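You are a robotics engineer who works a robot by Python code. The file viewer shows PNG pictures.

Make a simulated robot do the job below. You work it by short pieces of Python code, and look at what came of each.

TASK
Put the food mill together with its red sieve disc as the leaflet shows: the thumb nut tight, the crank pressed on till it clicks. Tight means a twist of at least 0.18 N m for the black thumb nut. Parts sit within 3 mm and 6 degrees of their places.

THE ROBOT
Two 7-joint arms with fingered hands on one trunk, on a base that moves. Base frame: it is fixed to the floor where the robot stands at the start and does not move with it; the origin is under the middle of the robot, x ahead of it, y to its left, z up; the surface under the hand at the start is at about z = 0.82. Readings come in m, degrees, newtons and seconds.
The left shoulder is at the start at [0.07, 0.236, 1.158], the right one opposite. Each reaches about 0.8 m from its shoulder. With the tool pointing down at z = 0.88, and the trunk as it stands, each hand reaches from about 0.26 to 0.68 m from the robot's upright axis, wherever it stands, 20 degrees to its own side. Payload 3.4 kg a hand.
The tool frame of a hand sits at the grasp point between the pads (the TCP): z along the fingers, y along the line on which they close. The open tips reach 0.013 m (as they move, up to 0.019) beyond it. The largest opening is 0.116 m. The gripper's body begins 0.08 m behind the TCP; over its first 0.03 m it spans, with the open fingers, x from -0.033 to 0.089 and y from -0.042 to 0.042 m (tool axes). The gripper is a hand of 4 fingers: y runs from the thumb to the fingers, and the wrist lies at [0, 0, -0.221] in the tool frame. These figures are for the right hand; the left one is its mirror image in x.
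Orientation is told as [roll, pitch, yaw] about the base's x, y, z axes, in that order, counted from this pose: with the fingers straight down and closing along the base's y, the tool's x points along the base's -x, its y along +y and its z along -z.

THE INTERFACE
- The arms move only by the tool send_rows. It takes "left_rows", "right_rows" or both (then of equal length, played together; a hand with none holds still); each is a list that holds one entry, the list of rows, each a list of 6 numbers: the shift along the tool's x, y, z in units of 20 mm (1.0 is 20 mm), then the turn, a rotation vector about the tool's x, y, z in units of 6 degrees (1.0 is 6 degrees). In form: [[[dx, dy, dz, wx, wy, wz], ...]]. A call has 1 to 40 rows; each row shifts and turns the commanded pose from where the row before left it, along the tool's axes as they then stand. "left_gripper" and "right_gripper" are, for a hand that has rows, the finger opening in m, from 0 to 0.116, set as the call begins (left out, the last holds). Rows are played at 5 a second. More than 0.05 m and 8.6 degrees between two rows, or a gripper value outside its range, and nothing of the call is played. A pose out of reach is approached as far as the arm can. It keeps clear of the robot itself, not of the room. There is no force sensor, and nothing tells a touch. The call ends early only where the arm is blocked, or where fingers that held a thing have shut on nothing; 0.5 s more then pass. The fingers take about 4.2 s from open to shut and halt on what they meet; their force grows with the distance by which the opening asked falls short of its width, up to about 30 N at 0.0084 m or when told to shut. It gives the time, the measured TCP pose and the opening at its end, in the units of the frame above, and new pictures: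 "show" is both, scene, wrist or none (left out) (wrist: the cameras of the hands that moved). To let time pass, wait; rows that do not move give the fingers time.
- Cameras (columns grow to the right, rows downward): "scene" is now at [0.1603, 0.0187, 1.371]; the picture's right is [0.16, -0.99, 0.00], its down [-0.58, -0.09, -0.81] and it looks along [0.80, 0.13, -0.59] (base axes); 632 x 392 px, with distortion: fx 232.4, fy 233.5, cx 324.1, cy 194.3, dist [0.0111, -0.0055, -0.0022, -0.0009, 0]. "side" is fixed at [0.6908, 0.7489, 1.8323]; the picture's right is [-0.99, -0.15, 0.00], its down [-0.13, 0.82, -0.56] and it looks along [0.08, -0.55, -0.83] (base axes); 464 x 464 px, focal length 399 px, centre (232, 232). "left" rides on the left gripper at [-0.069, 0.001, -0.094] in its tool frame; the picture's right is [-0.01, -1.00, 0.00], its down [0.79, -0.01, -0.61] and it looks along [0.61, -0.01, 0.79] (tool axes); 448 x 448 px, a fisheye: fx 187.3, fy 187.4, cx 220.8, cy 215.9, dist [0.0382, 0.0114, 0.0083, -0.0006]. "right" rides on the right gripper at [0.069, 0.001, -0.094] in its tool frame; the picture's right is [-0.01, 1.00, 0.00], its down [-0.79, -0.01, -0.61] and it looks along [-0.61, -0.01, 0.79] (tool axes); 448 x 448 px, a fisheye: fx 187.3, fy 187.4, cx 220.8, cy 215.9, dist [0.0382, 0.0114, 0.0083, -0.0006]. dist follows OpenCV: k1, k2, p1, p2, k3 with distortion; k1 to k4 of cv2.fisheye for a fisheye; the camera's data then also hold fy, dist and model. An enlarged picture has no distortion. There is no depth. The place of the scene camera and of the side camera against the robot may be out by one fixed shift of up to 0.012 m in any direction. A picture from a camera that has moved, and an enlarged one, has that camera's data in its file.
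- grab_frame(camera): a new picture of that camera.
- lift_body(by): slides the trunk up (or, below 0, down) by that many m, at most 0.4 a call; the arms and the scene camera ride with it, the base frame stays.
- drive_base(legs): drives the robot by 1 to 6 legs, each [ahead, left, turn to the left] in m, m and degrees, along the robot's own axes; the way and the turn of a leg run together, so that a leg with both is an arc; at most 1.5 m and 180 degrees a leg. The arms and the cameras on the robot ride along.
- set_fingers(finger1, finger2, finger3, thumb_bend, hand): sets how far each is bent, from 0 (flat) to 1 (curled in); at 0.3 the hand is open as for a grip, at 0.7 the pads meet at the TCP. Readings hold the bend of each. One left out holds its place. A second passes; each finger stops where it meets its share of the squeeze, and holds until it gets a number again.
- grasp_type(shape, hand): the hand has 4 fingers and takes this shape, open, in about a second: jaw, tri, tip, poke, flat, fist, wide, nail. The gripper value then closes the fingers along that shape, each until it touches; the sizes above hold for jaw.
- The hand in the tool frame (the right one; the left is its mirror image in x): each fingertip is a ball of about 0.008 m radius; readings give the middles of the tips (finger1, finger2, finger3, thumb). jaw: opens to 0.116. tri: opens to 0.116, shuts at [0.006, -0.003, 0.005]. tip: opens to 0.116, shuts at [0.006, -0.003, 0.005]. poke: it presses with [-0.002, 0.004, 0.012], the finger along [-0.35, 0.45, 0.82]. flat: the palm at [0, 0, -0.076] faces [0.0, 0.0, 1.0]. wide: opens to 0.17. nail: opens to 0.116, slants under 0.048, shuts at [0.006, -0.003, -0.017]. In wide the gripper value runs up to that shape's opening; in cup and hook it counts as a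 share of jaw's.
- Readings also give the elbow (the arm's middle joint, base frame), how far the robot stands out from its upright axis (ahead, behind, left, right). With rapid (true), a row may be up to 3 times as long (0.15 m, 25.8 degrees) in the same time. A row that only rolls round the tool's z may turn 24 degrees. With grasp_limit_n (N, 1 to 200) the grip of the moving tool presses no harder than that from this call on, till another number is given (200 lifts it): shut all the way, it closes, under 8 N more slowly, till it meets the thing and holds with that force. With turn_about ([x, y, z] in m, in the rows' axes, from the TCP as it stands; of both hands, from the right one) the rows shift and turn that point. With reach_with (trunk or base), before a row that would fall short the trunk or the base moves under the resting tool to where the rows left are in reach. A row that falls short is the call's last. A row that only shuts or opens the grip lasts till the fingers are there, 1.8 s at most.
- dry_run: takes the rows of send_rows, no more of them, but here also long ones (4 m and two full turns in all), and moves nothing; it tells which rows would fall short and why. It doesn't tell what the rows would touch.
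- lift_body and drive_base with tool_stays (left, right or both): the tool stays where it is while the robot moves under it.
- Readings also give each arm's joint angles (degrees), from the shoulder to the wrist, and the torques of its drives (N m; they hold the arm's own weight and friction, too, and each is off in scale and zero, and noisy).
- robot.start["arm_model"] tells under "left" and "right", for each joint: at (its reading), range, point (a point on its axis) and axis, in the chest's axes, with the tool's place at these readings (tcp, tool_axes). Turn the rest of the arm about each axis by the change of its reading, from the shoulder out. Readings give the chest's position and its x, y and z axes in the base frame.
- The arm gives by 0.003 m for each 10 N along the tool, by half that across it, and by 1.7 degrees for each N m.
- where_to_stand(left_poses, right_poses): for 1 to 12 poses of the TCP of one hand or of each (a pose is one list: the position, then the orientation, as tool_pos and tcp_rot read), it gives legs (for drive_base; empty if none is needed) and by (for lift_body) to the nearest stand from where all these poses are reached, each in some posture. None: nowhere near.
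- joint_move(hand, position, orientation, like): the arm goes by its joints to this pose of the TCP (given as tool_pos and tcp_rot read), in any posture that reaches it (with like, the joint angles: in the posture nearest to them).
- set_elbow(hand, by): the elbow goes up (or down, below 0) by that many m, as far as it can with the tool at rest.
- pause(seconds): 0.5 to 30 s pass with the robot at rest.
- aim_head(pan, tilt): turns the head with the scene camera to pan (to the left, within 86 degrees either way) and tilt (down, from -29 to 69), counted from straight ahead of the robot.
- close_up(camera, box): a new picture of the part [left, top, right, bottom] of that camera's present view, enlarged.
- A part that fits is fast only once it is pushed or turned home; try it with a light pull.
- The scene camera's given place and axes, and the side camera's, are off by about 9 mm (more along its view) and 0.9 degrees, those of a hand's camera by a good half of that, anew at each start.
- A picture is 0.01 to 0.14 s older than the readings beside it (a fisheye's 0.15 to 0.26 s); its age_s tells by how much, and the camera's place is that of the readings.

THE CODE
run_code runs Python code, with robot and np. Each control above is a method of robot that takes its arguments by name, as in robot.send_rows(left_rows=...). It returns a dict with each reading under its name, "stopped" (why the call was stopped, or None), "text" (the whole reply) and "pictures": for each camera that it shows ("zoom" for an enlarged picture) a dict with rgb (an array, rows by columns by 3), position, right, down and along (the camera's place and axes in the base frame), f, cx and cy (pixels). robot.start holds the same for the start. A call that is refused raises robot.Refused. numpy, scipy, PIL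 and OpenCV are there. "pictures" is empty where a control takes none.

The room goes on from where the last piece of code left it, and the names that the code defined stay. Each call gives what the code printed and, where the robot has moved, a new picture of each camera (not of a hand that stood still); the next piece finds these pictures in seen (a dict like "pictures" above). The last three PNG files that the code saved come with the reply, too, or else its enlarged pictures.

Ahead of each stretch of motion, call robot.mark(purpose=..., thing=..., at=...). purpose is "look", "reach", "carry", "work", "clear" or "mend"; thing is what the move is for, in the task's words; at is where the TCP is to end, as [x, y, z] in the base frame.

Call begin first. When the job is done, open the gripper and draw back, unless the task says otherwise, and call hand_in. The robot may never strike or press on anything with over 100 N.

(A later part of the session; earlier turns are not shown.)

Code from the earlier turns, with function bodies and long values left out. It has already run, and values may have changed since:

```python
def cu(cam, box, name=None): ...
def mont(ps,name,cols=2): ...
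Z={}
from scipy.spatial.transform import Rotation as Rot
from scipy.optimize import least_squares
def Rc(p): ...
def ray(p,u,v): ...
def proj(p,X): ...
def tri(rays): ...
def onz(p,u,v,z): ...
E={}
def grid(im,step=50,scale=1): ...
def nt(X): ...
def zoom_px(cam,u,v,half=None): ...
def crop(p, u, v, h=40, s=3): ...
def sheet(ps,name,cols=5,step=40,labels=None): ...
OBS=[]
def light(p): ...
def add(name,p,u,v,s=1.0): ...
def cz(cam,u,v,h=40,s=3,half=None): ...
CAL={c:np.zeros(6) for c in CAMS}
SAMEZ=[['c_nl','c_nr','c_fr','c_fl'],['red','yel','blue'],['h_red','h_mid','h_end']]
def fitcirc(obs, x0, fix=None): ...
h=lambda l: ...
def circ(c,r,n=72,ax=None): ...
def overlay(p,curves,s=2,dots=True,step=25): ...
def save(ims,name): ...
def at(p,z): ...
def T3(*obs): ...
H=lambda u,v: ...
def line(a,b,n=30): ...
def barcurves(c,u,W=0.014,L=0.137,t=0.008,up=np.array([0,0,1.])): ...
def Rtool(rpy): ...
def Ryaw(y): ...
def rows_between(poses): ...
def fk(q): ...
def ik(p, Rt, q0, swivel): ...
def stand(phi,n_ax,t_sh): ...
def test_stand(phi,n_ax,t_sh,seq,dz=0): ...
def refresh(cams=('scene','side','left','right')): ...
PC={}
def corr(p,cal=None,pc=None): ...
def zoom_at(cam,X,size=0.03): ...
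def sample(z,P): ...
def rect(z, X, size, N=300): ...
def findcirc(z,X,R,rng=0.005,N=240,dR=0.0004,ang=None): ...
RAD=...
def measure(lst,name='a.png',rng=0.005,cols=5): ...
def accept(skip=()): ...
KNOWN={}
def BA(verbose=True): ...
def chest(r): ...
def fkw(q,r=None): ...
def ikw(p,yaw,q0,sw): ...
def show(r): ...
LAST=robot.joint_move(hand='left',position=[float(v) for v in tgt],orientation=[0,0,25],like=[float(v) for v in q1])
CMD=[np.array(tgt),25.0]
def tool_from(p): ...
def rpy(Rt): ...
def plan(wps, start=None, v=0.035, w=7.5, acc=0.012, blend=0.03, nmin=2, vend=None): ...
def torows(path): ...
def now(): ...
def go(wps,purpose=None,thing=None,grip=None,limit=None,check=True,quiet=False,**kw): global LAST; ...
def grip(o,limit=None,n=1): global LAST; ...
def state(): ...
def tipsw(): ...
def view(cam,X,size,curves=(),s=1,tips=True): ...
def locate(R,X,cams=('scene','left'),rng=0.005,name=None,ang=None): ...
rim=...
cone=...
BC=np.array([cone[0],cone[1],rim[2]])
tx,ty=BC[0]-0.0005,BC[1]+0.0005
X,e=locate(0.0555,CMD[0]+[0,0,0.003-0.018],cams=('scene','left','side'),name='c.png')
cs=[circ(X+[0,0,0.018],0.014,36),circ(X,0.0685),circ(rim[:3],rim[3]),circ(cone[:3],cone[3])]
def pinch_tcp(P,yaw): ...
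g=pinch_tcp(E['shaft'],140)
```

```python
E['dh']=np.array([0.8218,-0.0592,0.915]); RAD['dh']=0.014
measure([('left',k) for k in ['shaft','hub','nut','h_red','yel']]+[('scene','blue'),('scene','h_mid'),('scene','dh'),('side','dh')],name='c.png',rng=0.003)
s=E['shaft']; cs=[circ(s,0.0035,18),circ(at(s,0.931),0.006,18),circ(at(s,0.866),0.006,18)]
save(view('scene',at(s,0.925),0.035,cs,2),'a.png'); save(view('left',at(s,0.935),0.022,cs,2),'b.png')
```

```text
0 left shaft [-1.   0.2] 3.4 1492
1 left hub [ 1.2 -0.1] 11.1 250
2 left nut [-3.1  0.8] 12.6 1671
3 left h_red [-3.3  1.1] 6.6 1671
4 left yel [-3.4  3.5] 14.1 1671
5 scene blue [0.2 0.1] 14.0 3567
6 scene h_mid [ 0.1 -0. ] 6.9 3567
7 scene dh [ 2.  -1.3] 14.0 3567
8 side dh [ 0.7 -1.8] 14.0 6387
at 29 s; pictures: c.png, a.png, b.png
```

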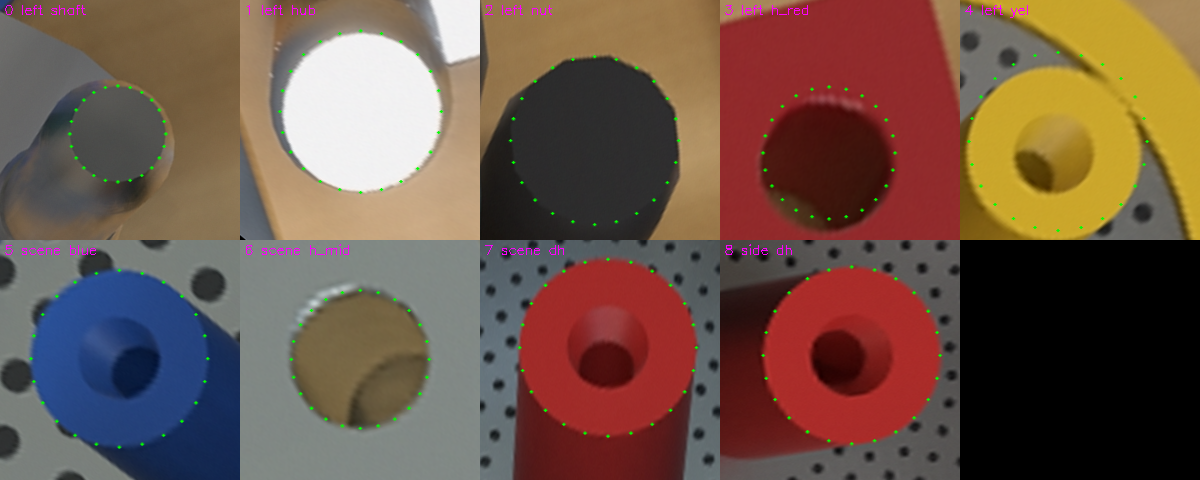

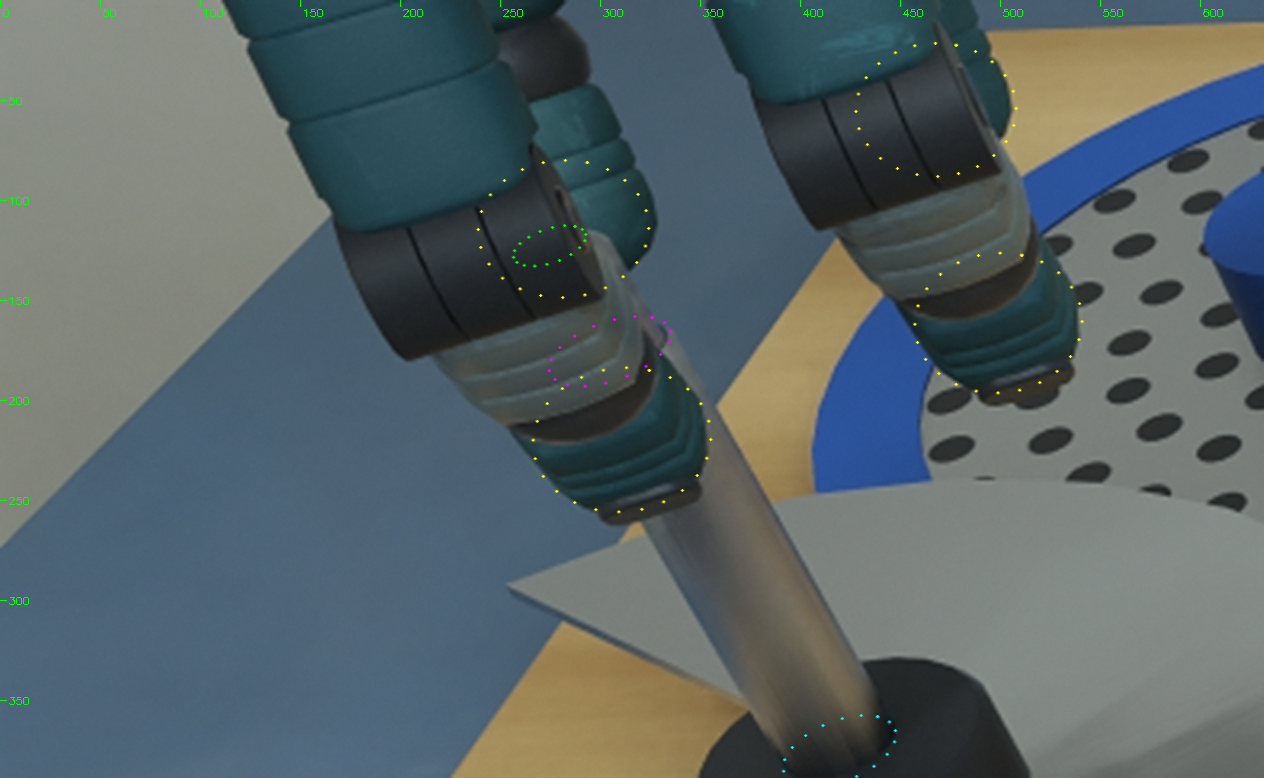

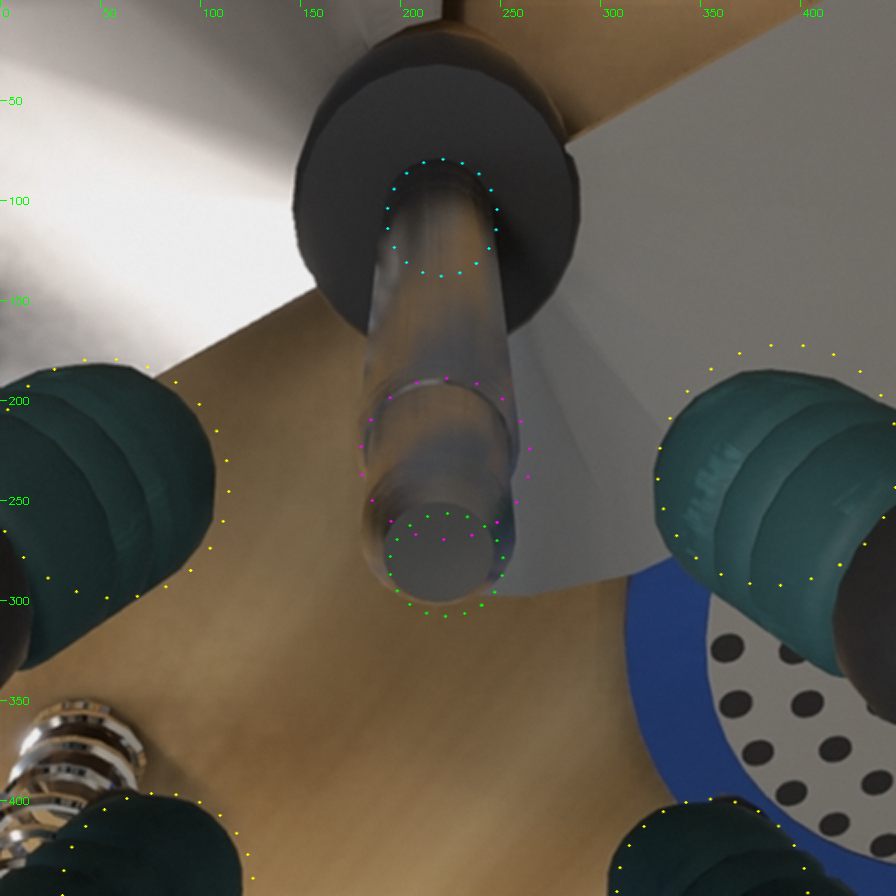

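```python
accept(skip=(3,4))
import inspect
SIGP=[0.001,0.1]
def BA(verbose=True):
    nm=sorted({o[0] for o in OBS}); cams=sorted({o[1]['cam'] for o in OBS}); nc=6*len(cams)
    ps=sorted({(o[1]['cam'],o[1].get('pid',0)) for o in OBS if o[1]['cam']=='left'}); np_=6*len(ps)
    x0=np.concatenate([CAL[c] for c in cams]+[PC.get(k,np.zeros(6)) for k in ps]+[E[n] for n in nm])
    RR=[];OO=[];DD=[]
    for n,p,u,v,s in OBS:
        R=Rc(p); U,_,Vt=np.linalg.svd(R); R=U@Vt; RR.append(R); OO.append(p['position']); d=np.array([(u-p['cx'])/p['f'],(v-p['cy'])/p['f'],1]); DD.append(d/np.linalg.norm(d))
    RR=np.array(RR);OO=np.array(OO);DD=np.array(DD); SS=np.array([o[4] for o in OBS])
    ic=np.array([cams.index(o[1]['cam']) for o in OBS]); ip=np.array([ps.index((o[1]['cam'],o[1].get('pid',0))) if o[1]['cam']=='left' and o[0] not in KNOWN else len(ps) for o in OBS]); ix=np.array([nm.index(o[0]) for o in OBS])
    def res(x):
        C=x[:nc].reshape(-1,6); Pp=np.vstack([x[nc:nc+np_].reshape(-1,6),np.zeros(6)]); X=x[nc+np_:].reshape(-1,3)
        c=C[ic]+Pp[ip]
        o=OO+np.einsum('nji,nj->ni',RR,c[:,:3]); d=np.einsum('nji,nj->ni',RR,Rot.from_rotvec(c[:,3:]).apply(DD))
        r=list((np.cross(X[ix]-o,d)/(0.0003*SS[:,None])).ravel())
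        for i,cn in enumerate(cams):
            if cn[-1]=='2':
                dd=C[i]-C[cams.index(cn[:-1])]; r+=list(dd[:3]/0.002)+list(np.degrees(dd[3:])/0.15)
            else:
                sp,sr=(np.array([.009,.009,.012]),0.6) if cn in('scene','side') else (np.array([.003,.003,.007]),0.35)
                r+=list(C[i,:3]/sp)+list(np.degrees(C[i,3:])/sr)
        r+=list((Pp[:-1,:3]/SIGP[0]).ravel())+list(np.degrees(Pp[:-1,3:]).ravel()/SIGP[1])
        for g in SAMEZ:
            for n in g[1:]: r.append((X[nm.index(n),2]-X[nm.index(g[0]),2])/0.0002)
        for n,v in KNOWN.items(): r+=list((X[nm.index(n)]-v)/0.0008)
        return np.array(r)
    S=least_squares(res,x0,x_scale=0.01); x=S.x
    sd=np.sqrt(np.diag(np.linalg.inv(S.jac.T@S.jac)))
    for i,c in enumerate(cams):
        CAL[c]=x[6*i:6*i+6]
        if verbose: print(c,np.round(CAL[c][:3]*1000,1),np.round(np.degrees(CAL[c][3:]),2),np.round(sd[6*i:6*i+3]*1000,1))
    for i,k in enumerate(ps):
        PC[k]=x[nc+6*i:nc+6*i+6]
        if verbose: print(k,np.round(PC[k][:3]*1000,1),np.round(np.degrees(PC[k][3:]),2))
    for i,n in enumerate(nm):
        j=nc+np_+3*i; E[n]=x[j:j+3]
        if verbose and n not in KNOWN and n[:2]!='c_': print(n,E[n],np.round(sd[j:j+3]*1000,1))
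    e=np.linalg.norm(S.fun[:3*len(OBS)].reshape(-1,3),axis=1)
    print([(i,o[0],o[1]['cam'],round(float(ee*0.3*o[4]),2)) for i,(o,ee) in enumerate(zip(OBS,e)) if ee>1.3])
BA()
c=CMD[0]+0.0004*np.array([np.cos(np.radians(-40)),np.sin(np.radians(-40)),0])
go([[c[0],c[1],0.925,140]],'reach','blade',acc=0.006,quiet=True)
grip(0.0,limit=16)
tp,Rt=state()
s=E['shaft']; cs=[circ(s,0.0035,18),circ(at(s,0.931),0.006,18),circ(at(s,0.866),0.006,18)]
save(view('scene',at(s,0.91),0.035,cs,2),'a.png'); save(view('left',at(s,0.925),0.022,cs,2),'b.png')
```

```text
left [-0.   2.2 14.7] [-0.23 -0.04 -0.11] [0.5 0.5 0.6]
right [ 3.8 -1.  -6.2] [-0.25  0.31  0.04] [1.  1.3 1. ]
scene [ 8.3 19.6  4.5] [ 0.08  1.12 -0.47] [1.4 1.1 1. ]
scene2 [ 7.9 20.   4.5] [ 0.11  1.12 -0.5 ] [1.1 1.1 1. ]
side [ 3.9 -1.1 -3.7] [ 0.3   0.26 -0.31] [2.1 1.6 1.4]
('left', 0) [0.  0.4 0.6] [-0.08 -0.08  0.05]
('left', 2) [ 0.5 -0.5  0.3] [0.05 0.09 0.01]
('left', 3) [-0.2 -1.  -0.4] [ 0.04  0.   -0.02]
('left', 4) [ 0.4 -0.2 -0.9] [ 0.01 -0.01 -0.01]
('left', 9) [ 0.4  0.5 -1.2] [-0.02  0.02 -0.02]
blue [0.7381 0.5559 0.8498] [0.8 0.8 0.9]
dh [ 0.8228 -0.061   0.9153] [0.9 0.7 0.9]
h_end [0.5992 0.3353 0.8357] [0.6 0.5 0.8]
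h_mid [0.7152 0.367  0.8356] [0.6 0.6 0.9]
h_red [0.831  0.3986 0.8356] [0.7 0.7 0.9]
hub [0.5012 0.5401 0.8534] [0.8 0.8 0.9]
nut [0.7813 0.4493 0.8488] [0.7 0.7 0.9]
pin [ 0.8498 -0.1774  0.9907] [1.  0.9 0.8]
red [0.6711 0.206  0.8499] [0.5 0.5 0.8]
shaft [0.6228 0.5219 0.946 ] [0.8 0.7 0.8]
stud [0.7951 0.0572 0.9964] [0.6 0.5 0.7]
yel [0.8385 0.2621 0.8498] [0.6 0.6 0.8]
[]
t 31.8 stopped None 
 pos [0.6376, 0.5093, 0.9253] rot [0.1, -0.3, 139.9] open 0.0062 
 tips [[-0.0184, 0.0125, 0.0039], [0.0186, 0.0052, 0.0043], [0.0187, -0.0057, 0.0029], [-0.0193, -0.0094, 0.004]] 
 q [86.8, 132.7, -91.6, 82.7, -87.5, 86.4, 37.1] 
 tau [-2.72, 1.27, 5.47, -0.65, 0.0, -0.16, 0.01]
tool [0.6378 0.51   0.9236] [  0.13  -0.23 139.86] cmd [0.6379 0.5089 0.925 ] 140.0 diff mm [-0.2  1.  -1.4]
at 32 s; pictures: scene, left, side, a.png, b.png
```

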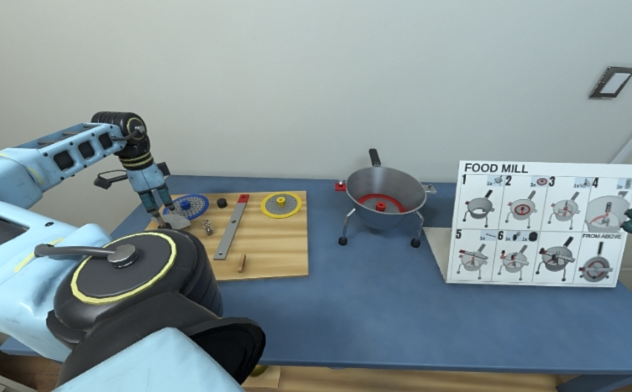

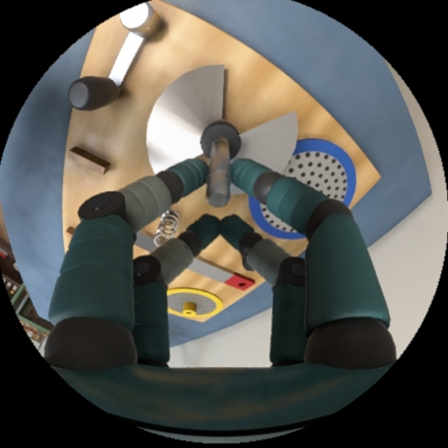

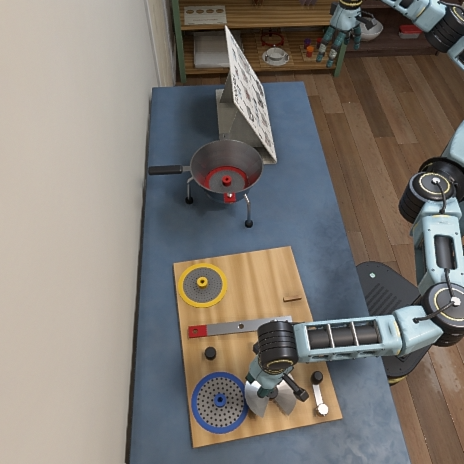

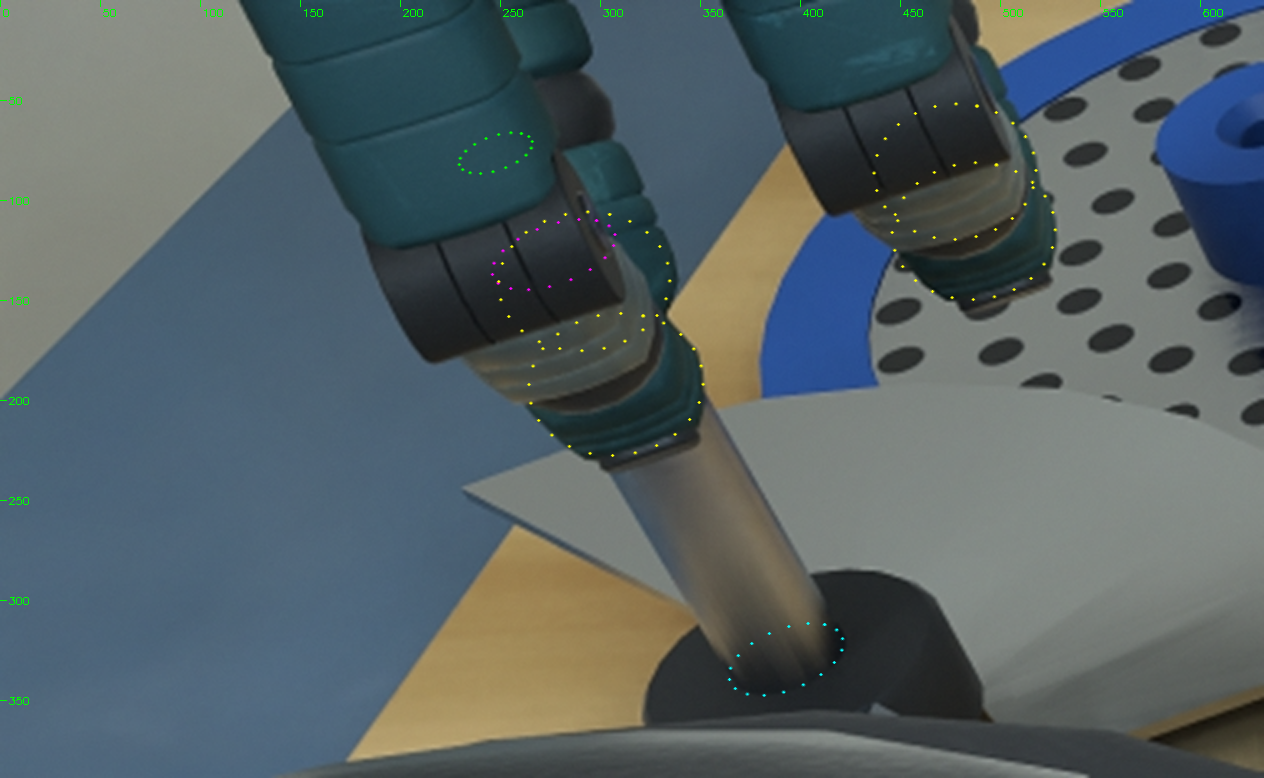

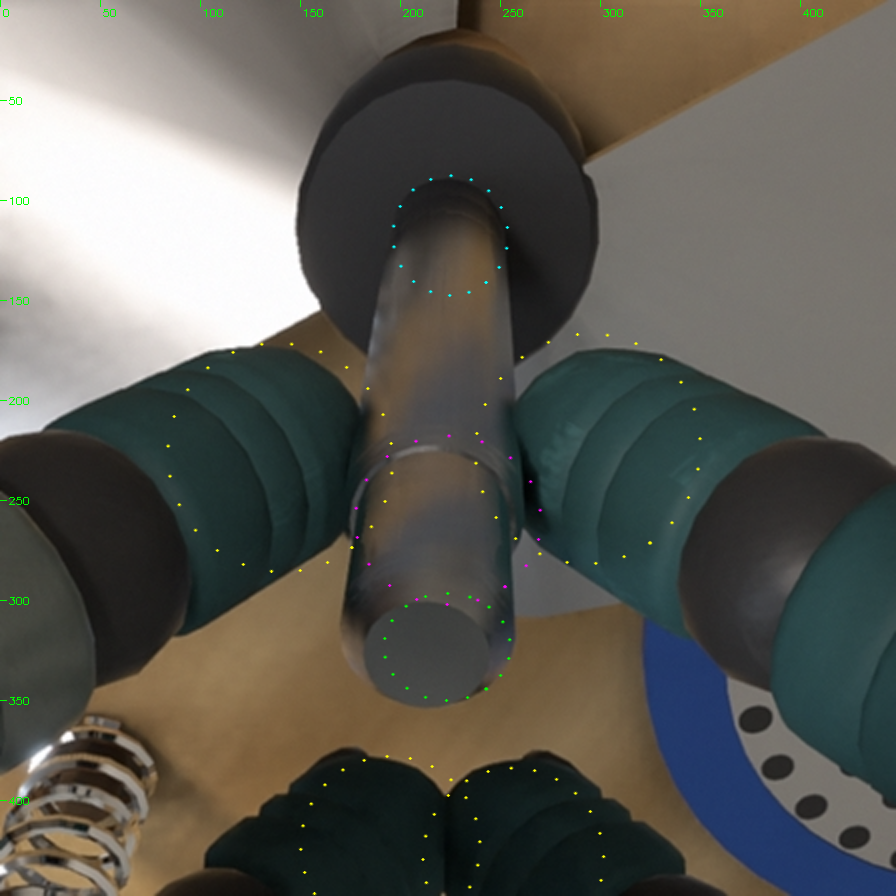

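```python
G0=CMD[0].copy()
go([[CMD[0][0],CMD[0][1],0.985,140]],'carry','blade',v=0.012,acc=0.003,vend=0.006)
tp,Rt=state()
s=E['shaft']+CMD[0]-G0; cs=[circ(s,0.0035,18),circ(s-[0,0,0.015],0.006,18),circ(s-[0,0,0.0805],0.0155,36)]
save(view('scene',s-[0,0,0.08],0.05,cs,2),'a.png'); save(view('left',s-[0,0,0.021],0.022,cs,2),'b.png')
```

```text
rows 8
t 33.8 stopped stopped in row 8 (left hand): the held thing left the tool; the commanded pose is now the measured one 
 pos [0.6381, 0.508, 0.9833] rot [0.1, -0.3, 140.0] open 0.0 
 tips [[-0.0184, 0.0061, 0.0045], [0.0192, 0.005, 0.0049], [0.0192, -0.0059, 0.0051], [-0.0189, -0.0048, 0.0042]] 
 q [82.2, 132.6, -80.5, 81.6, -85.5, 94.6, 36.9] 
 tau [-3.33, 1.25, 5.3, -1.01, 0.09, -0.09, -0.02]
 cmd [0.6379 0.5089 0.985 ] 140.0
tool [0.6376 0.5089 0.9833] [  0.1   -0.3  139.96] cmd [0.6379 0.5089 0.985 ] 140.0 diff mm [-0.4 -0.1 -1.7]
at 34 s; pictures: scene, left, side, a.png, b.png
```

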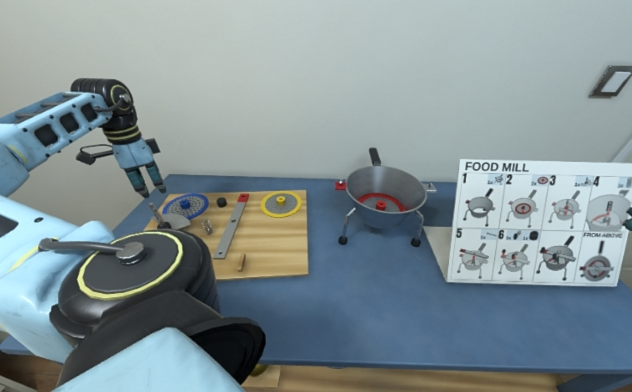

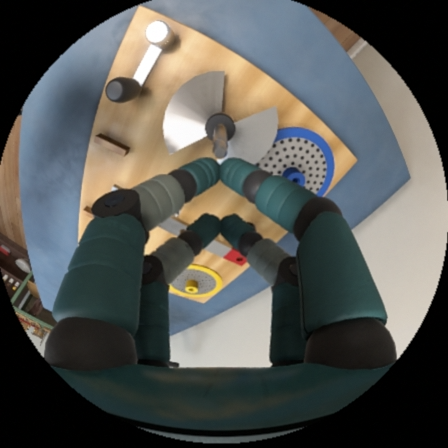

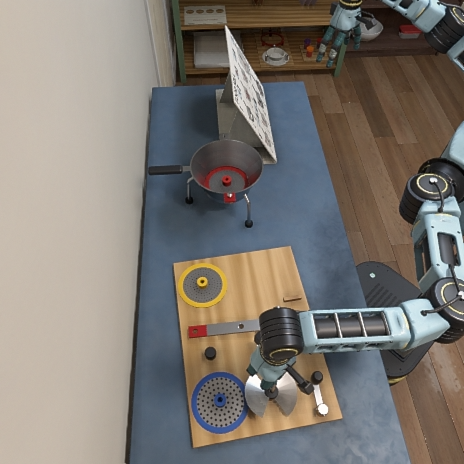

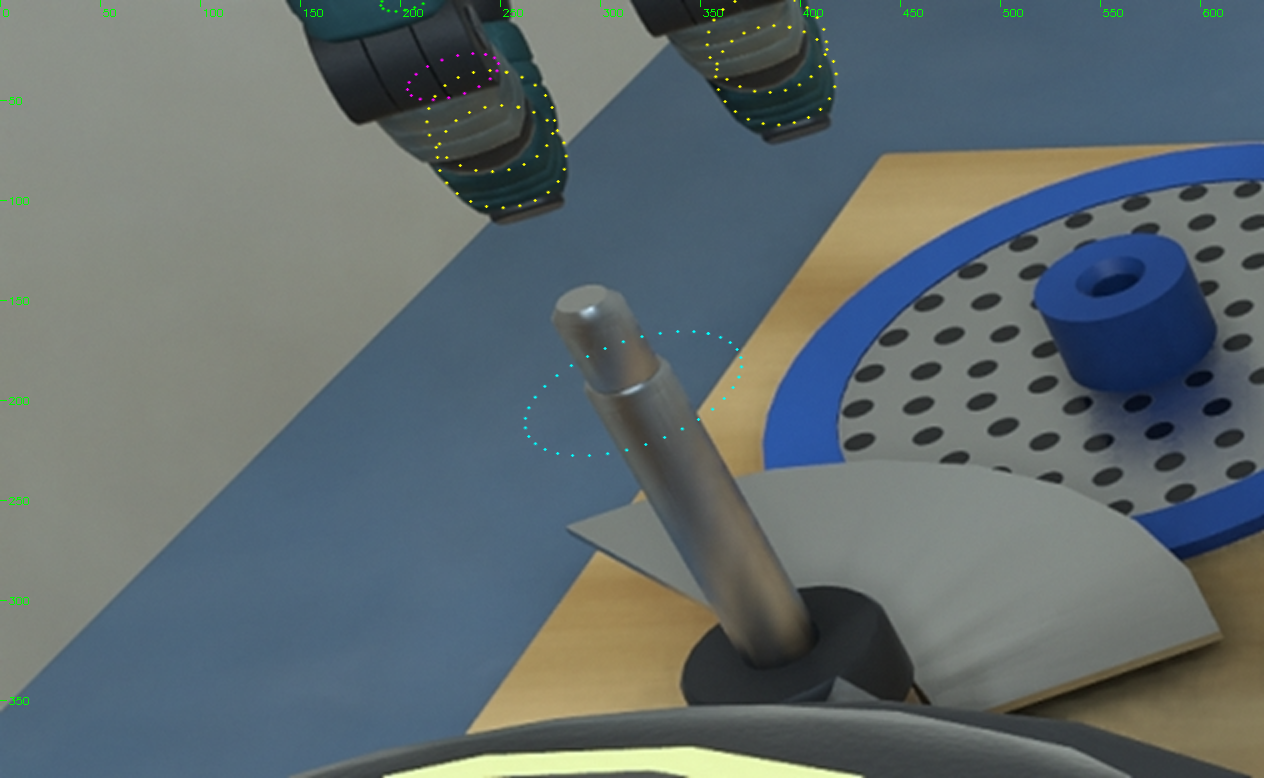

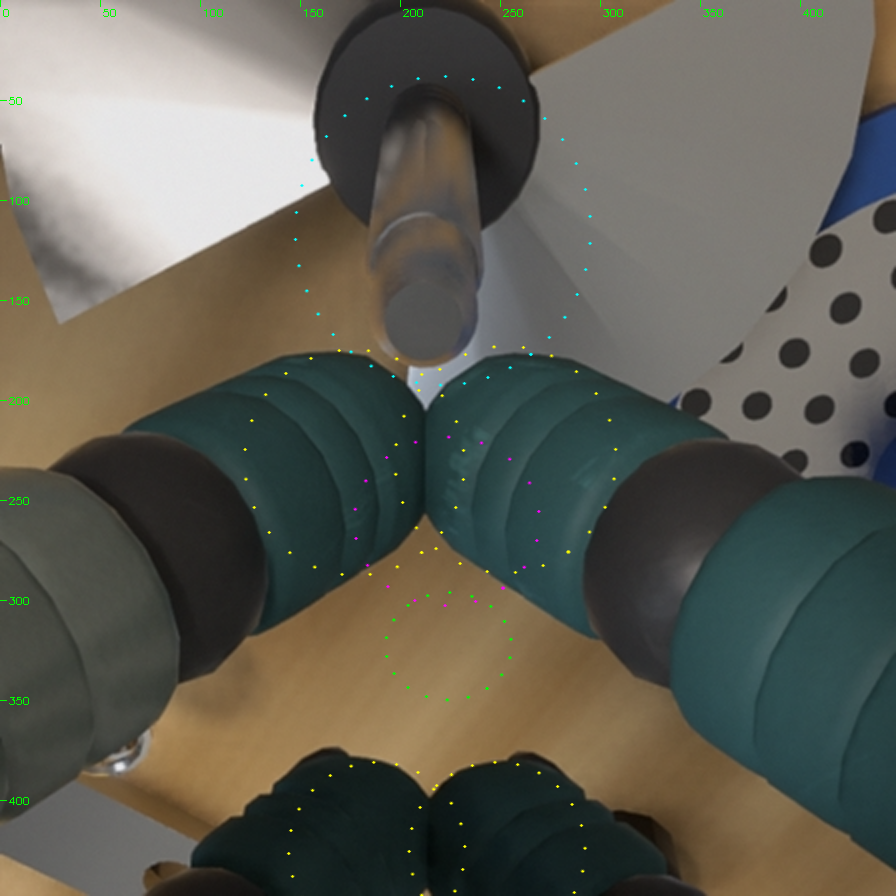

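```python
CMD[0]=np.array([0.6379,0.5085,0.9838])
s=E['shaft']
X,e=locate(0.0035,s,cams=('scene','left'),rng=0.003,name='c.png'); print(X,e,X-s)
X2,e=locate(0.015,s-[0,0,0.0805],cams=('scene','left'),rng=0.003,name='b.png'); print(X2,e,X2-s)
print(LAST['text'])
save(view('side',at(s,0.86),0.06,[circ(X2,0.015,36)],2,tips=False),'a.png')
```

```text
scene [0.6226 0.5214 0.946 ] 3.5
   left [0.623  0.5194 0.946 ] 3.6
[0.6222 0.5198 0.9472] [0.0005, 0.0005] [-0.0006 -0.0021  0.0012]
   scene [0.6229 0.5219 0.8655] 14.9
   left [0.6213 0.5196 0.8655] 15.4
[0.6213 0.5197 0.8675] [0.0003, 0.0003] [-0.0015 -0.0022 -0.0786]
t: 33.8
left_tool_pos: [0.6381, 0.508, 0.9833]
left_tcp_rot: [0.1, -0.3, 140.0]
left_opening: 0.0
left_shape: jaw
left_bend: [0.71, 0.71, 0.71, 0.71]
left_fingertips: [[-0.0184, 0.0061, 0.0045], [0.0192, 0.005, 0.0049], [0.0192, -0.0059, 0.0051], [-0.0189, -0.0048, 0.0042]]
left_joint angles: [82.2, 132.6, -80.5, 81.6, -85.5, 94.6, 36.9]
left_joint torques: [-3.33, 1.25, 5.3, -1.01, 0.09, -0.09, -0.02]
left_elbow: [0.3472, 0.4116, 1.1826]
right_tool_pos: [0.5421, -0.3965, 1.1596]
right_tcp_rot: [-0.1, 0.3, -37.2]
right_opening: 0.1159
right_shape: jaw
right_bend: [0.3, 0.3, 0.3, 0.3]
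right_fingertips: [[0.0193, 0.0662, 0.006], [-0.0194, 0.0658, 0.005], [-0.0187, -0.0661, 0.0051], [0.0198, -0.0662, 0.0042]]
right_joint angles: [109.0, 6.0, -74.8, 45.7, -87.7, 115.4, 132.8]
right_joint torques: [14.41, 1.06, 4.48, -0.02, -0.14, 0.09, -0.09]
right_elbow: [0.2658, -0.3935, 1.2497]
left joints allow a turn about the tool's z of: [210.0, -130.0]
trunk travel left (down, up): [-0.661, 0.279]
robot x, y, heading: [0.146, -0.0094, -37.4]
stands out: [0.6, 0.263, 0.76, 0.308]
chest position: [0.1493, -0.0079, 1.1541]
chest axes: [[0.7973, -0.6035, -0.0015], [0.6035, 0.7973, -0.0019], [0.0023, 0.0006, 1.0]]
head pan, tilt: [52.1, 38.0]
stopped in row 8 (left hand): the held thing left the tool; the commanded pose is now the measured one
at 34 s; pictures: c.png, b.png, a.png
```

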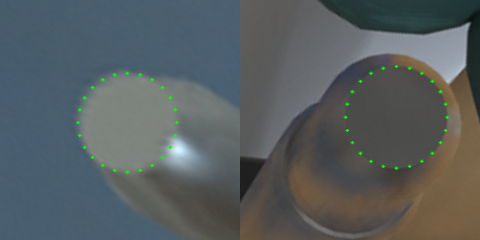

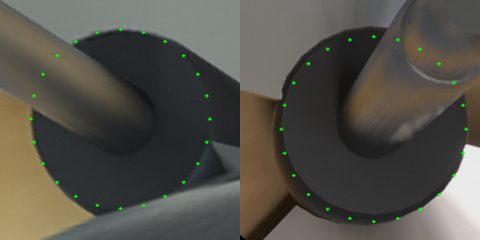

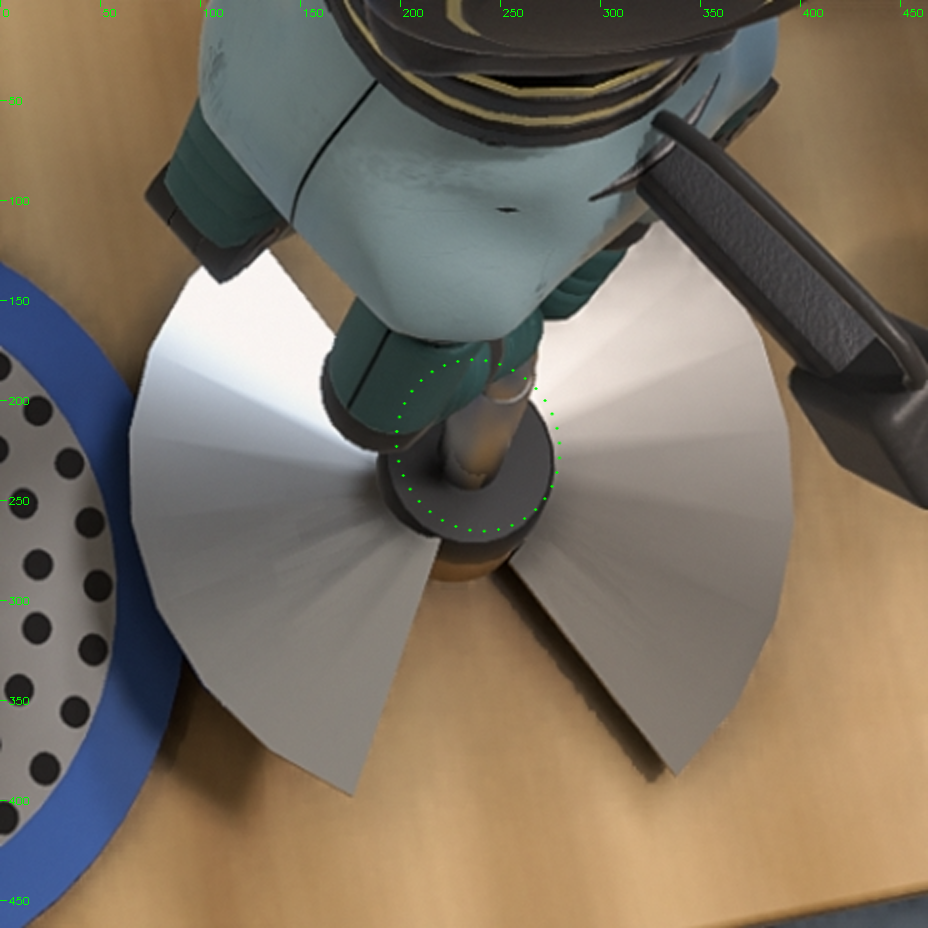

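```python
robot.mark(purpose='mend',thing='blade',at=[0.6378,0.5088,0.908])
grip(0.026,limit=200)
go([[0.6378,0.5088,0.908,140]],acc=0.008,vend=0.005,quiet=True)
tp,Rt=state()
s=E['shaft']; cs=[circ(s,0.0035,18),circ(s-[0,0,0.015],0.006,18),circ(s-[0,0,0.0805],0.015,36)]
save(view('scene',at(s,0.905),0.035,cs,2),'a.png'); save(view('left',at(s,0.915),0.022,cs,2),'b.png')
```

```text
t 35.1 stopped None 
 pos [0.6382, 0.508, 0.9836] rot [0.1, -0.3, 140.0] open 0.0271 
 tips [[-0.019, 0.0215, 0.0044], [0.0193, 0.022, 0.0048], [0.0191, -0.0223, 0.0034], [-0.0189, -0.0214, 0.0044]] 
 q [82.1, 132.6, -80.4, 81.6, -85.5, 94.6, 36.8] 
 tau [-3.2, 2.03, 5.1, -0.82, 0.02, -0.13, 0.0]
tool [0.6383 0.5102 0.9077] [  0.08  -0.29 139.83] cmd [0.6378 0.5088 0.908 ] 140.0 diff mm [ 0.5  1.4 -0.3]
at 37 s; pictures: scene, left, side, a.png, b.png
```

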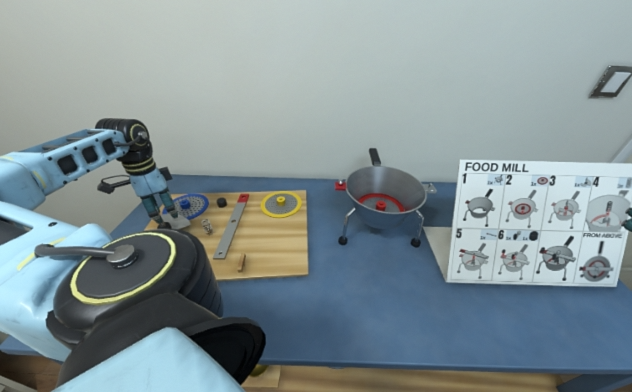

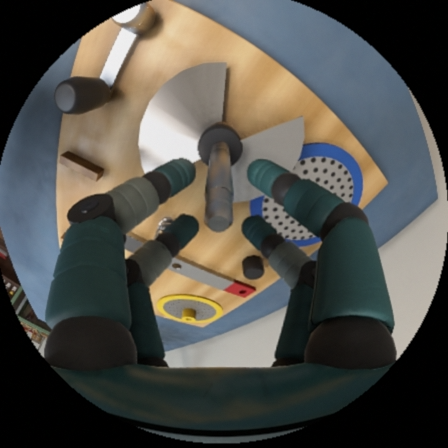

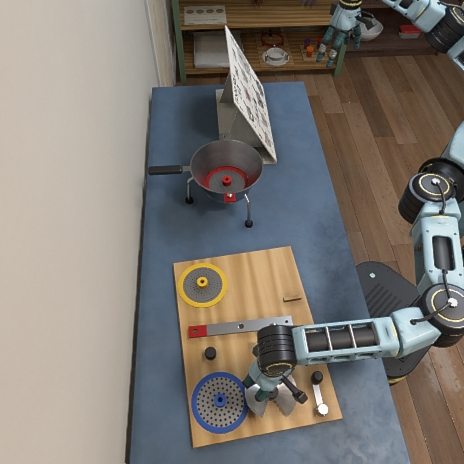

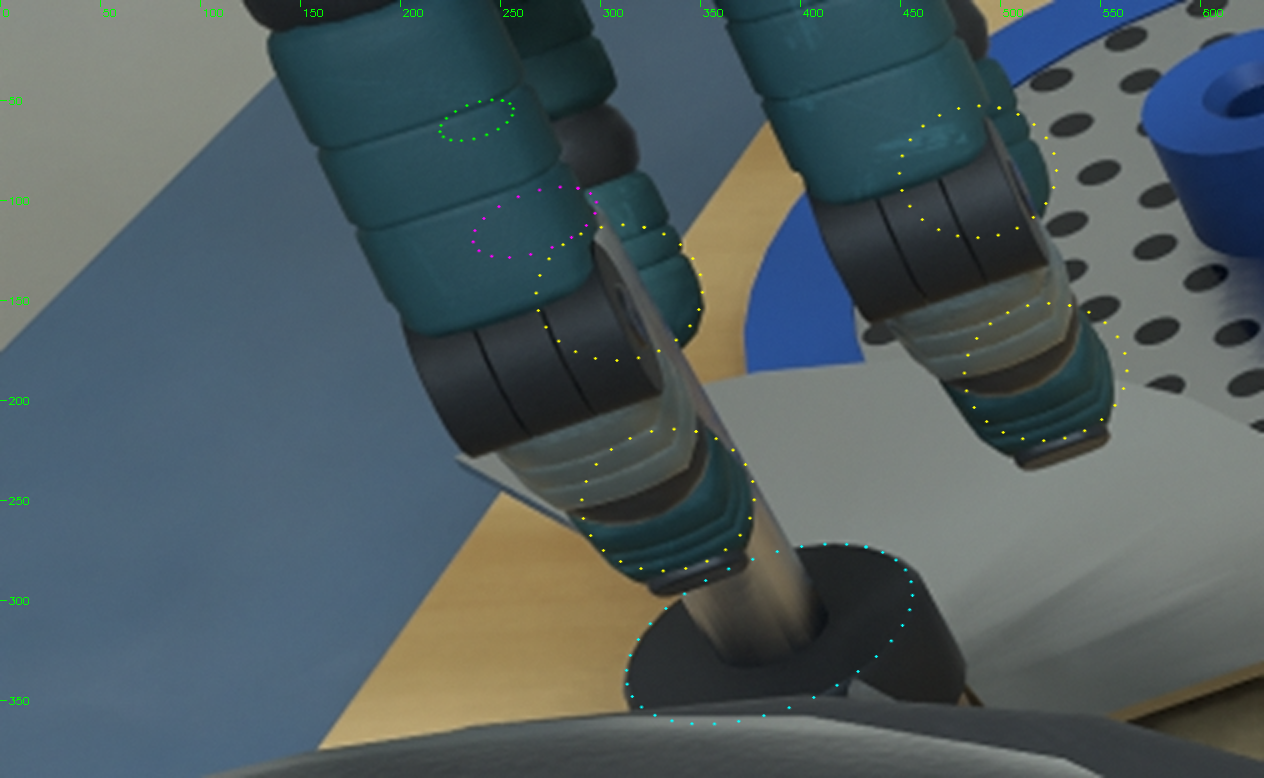

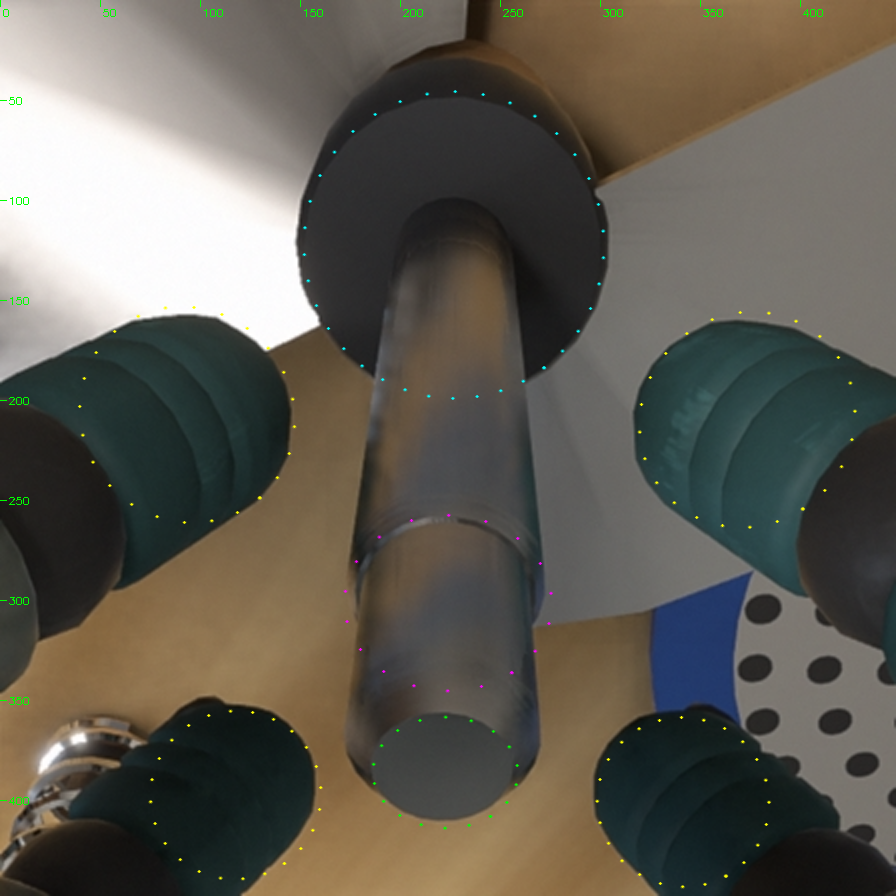

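```python
c=CMD[0]+0.0008*Ryaw(140)[:,1]
go([[c[0],c[1],c[2],140]],grip=0.0,nmin=7)
tp,Rt=state(); a1=view('left',at(s,0.915),0.022,cs,1)
G0=CMD[0].copy()
go([[c[0],c[1],c[2]+0.012,140]],'carry','blade',v=0.005,acc=0.002)
tp,Rt=state()
s=E['shaft']+CMD[0]-G0; cs=[circ(s,0.0035,18),circ(s-[0,0,0.015],0.006,18),circ(s-[0,0,0.0805],0.015,36)]
save(view('scene',s-[0,0,0.06],0.04,cs,2),'a.png'); save([a1,view('left',s-[0,0,0.031],0.022,cs,1)],'b.png')
```

```text
rows 7
t 39.9 stopped None 
 pos [0.6365, 0.5087, 0.9086] rot [0.1, -0.3, 140.0] open 0.0057 
 tips [[-0.0189, 0.0124, 0.0044], [0.0187, 0.003, 0.0048], [0.0194, -0.0056, 0.003], [-0.0185, -0.0094, 0.0032]] 
 q [87.2, 132.5, -94.2, 82.6, -87.4, 84.2, 37.1] 
 tau [-3.36, 0.9, 5.34, -0.5, -0.06, -0.16, 0.03]
 cmd [0.6373 0.5082 0.908 ] 140.0
tool [0.6371 0.5089 0.9066] [  0.08  -0.29 139.94] cmd [0.6373 0.5082 0.908 ] 140.0 diff mm [-0.2  0.7 -1.4]
rows 5
t 41.3 stopped None 
 pos [0.6385, 0.5067, 0.92] rot [0.1, -0.3, 140.0] open 0.0058 
 tips [[-0.0189, 0.0124, 0.0044], [0.0187, 0.003, 0.0048], [0.0194, -0.0056, 0.003], [-0.0185, -0.0094, 0.0032]] 
 q [86.1, 132.9, -92.0, 83.2, -87.0, 85.6, 37.4] 
 tau [-3.43, 0.91, 5.77, -0.51, 0.03, -0.08, 0.02]
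 cmd [0.6373 0.5082 0.92  ] 140.0
tool [0.6365 0.5076 0.9186] [  0.11  -0.27 139.91] cmd [0.6373 0.5082 0.92  ] 140.0 diff mm [-0.8 -0.6 -1.4]
at 41 s; pictures: scene, left, side, a.png, b.png
```

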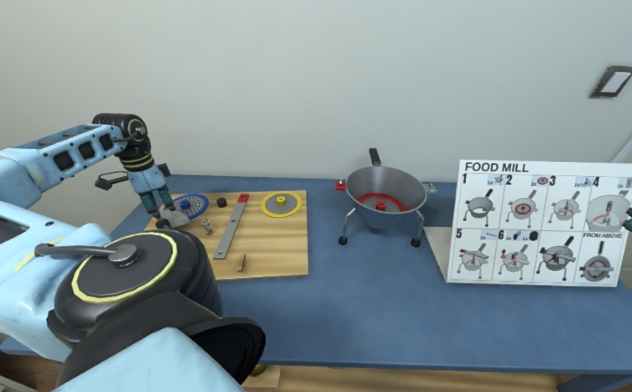

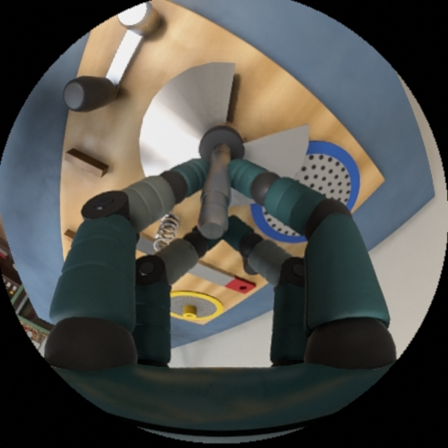

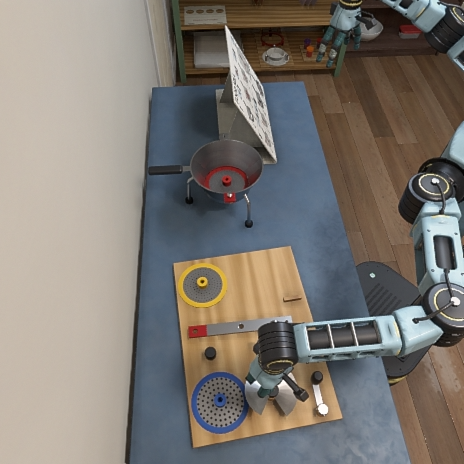

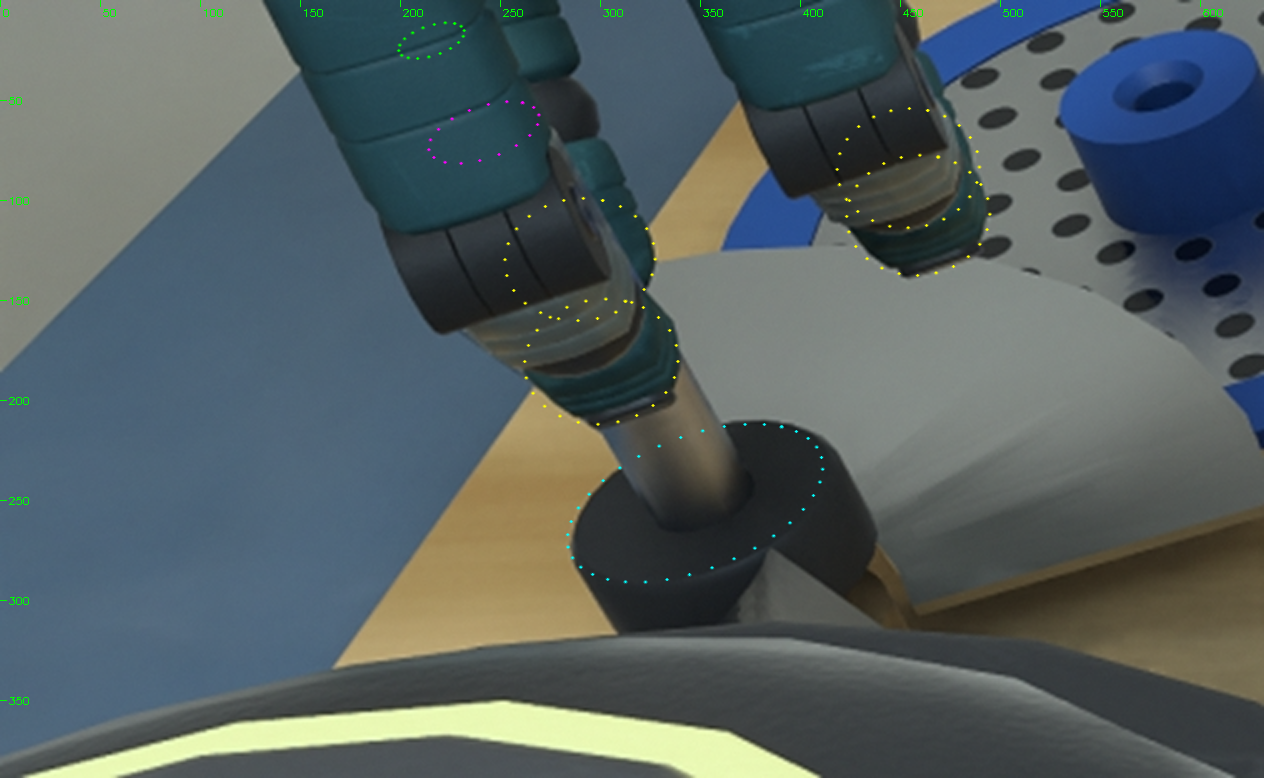

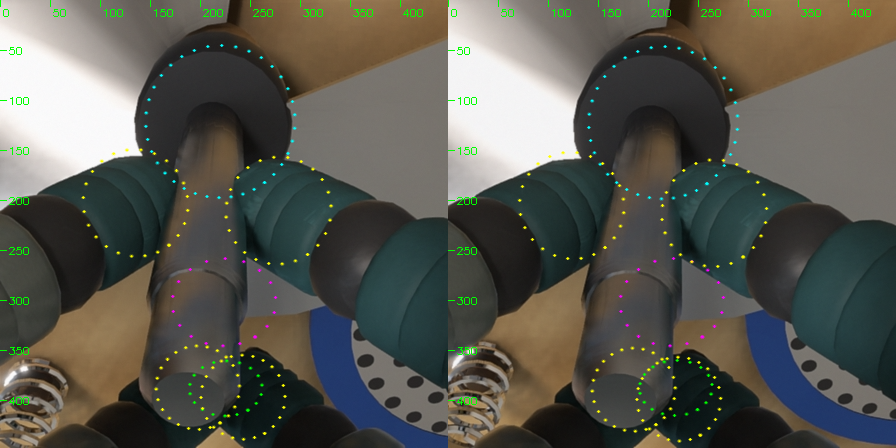

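```python
c=CMD[0]+0.002*Ryaw(140)[:,1]
go([[c[0],c[1],0.985,140]],'carry','blade',v=0.015,acc=0.002,vend=0.006)
tp,Rt=state()
s=E['shaft']+CMD[0]-G0; cs=[circ(s,0.0035,18),circ(s-[0,0,0.015],0.006,18),circ(s-[0,0,0.0805],0.015,36)]
save(view('scene',s-[0,0,0.085],0.055,cs,2),'a.png'); save([view('left',s-[0,0,0.031],0.024,(),2,tips=False)],'b.png'); save(view('side',s-[0,0,0.085],0.06,cs,2,tips=False),'c.png')
```

```text
rows 10
t 43.7 stopped None 
 pos [0.6378, 0.5076, 0.9846] rot [0.1, -0.2, 140.0] open 0.0052 
 tips [[-0.0196, 0.0103, 0.0042], [0.0187, 0.003, 0.0048], [0.0194, -0.0056, 0.003], [-0.0185, -0.0094, 0.0032]] 
 q [81.9, 133.0, -80.2, 82.3, -85.2, 94.6, 37.1] 
 tau [-3.51, 1.52, 5.63, -1.08, 0.03, -0.08, 0.01]
 cmd [0.636  0.5067 0.985 ] 140.0
tool [0.6378 0.507  0.9831] [  0.16  -0.21 139.89] cmd [0.636  0.5067 0.985 ] 140.0 diff mm [ 1.8  0.4 -1.9]
at 44 s; pictures: scene, left, side, a.png, b.png, c.png
```

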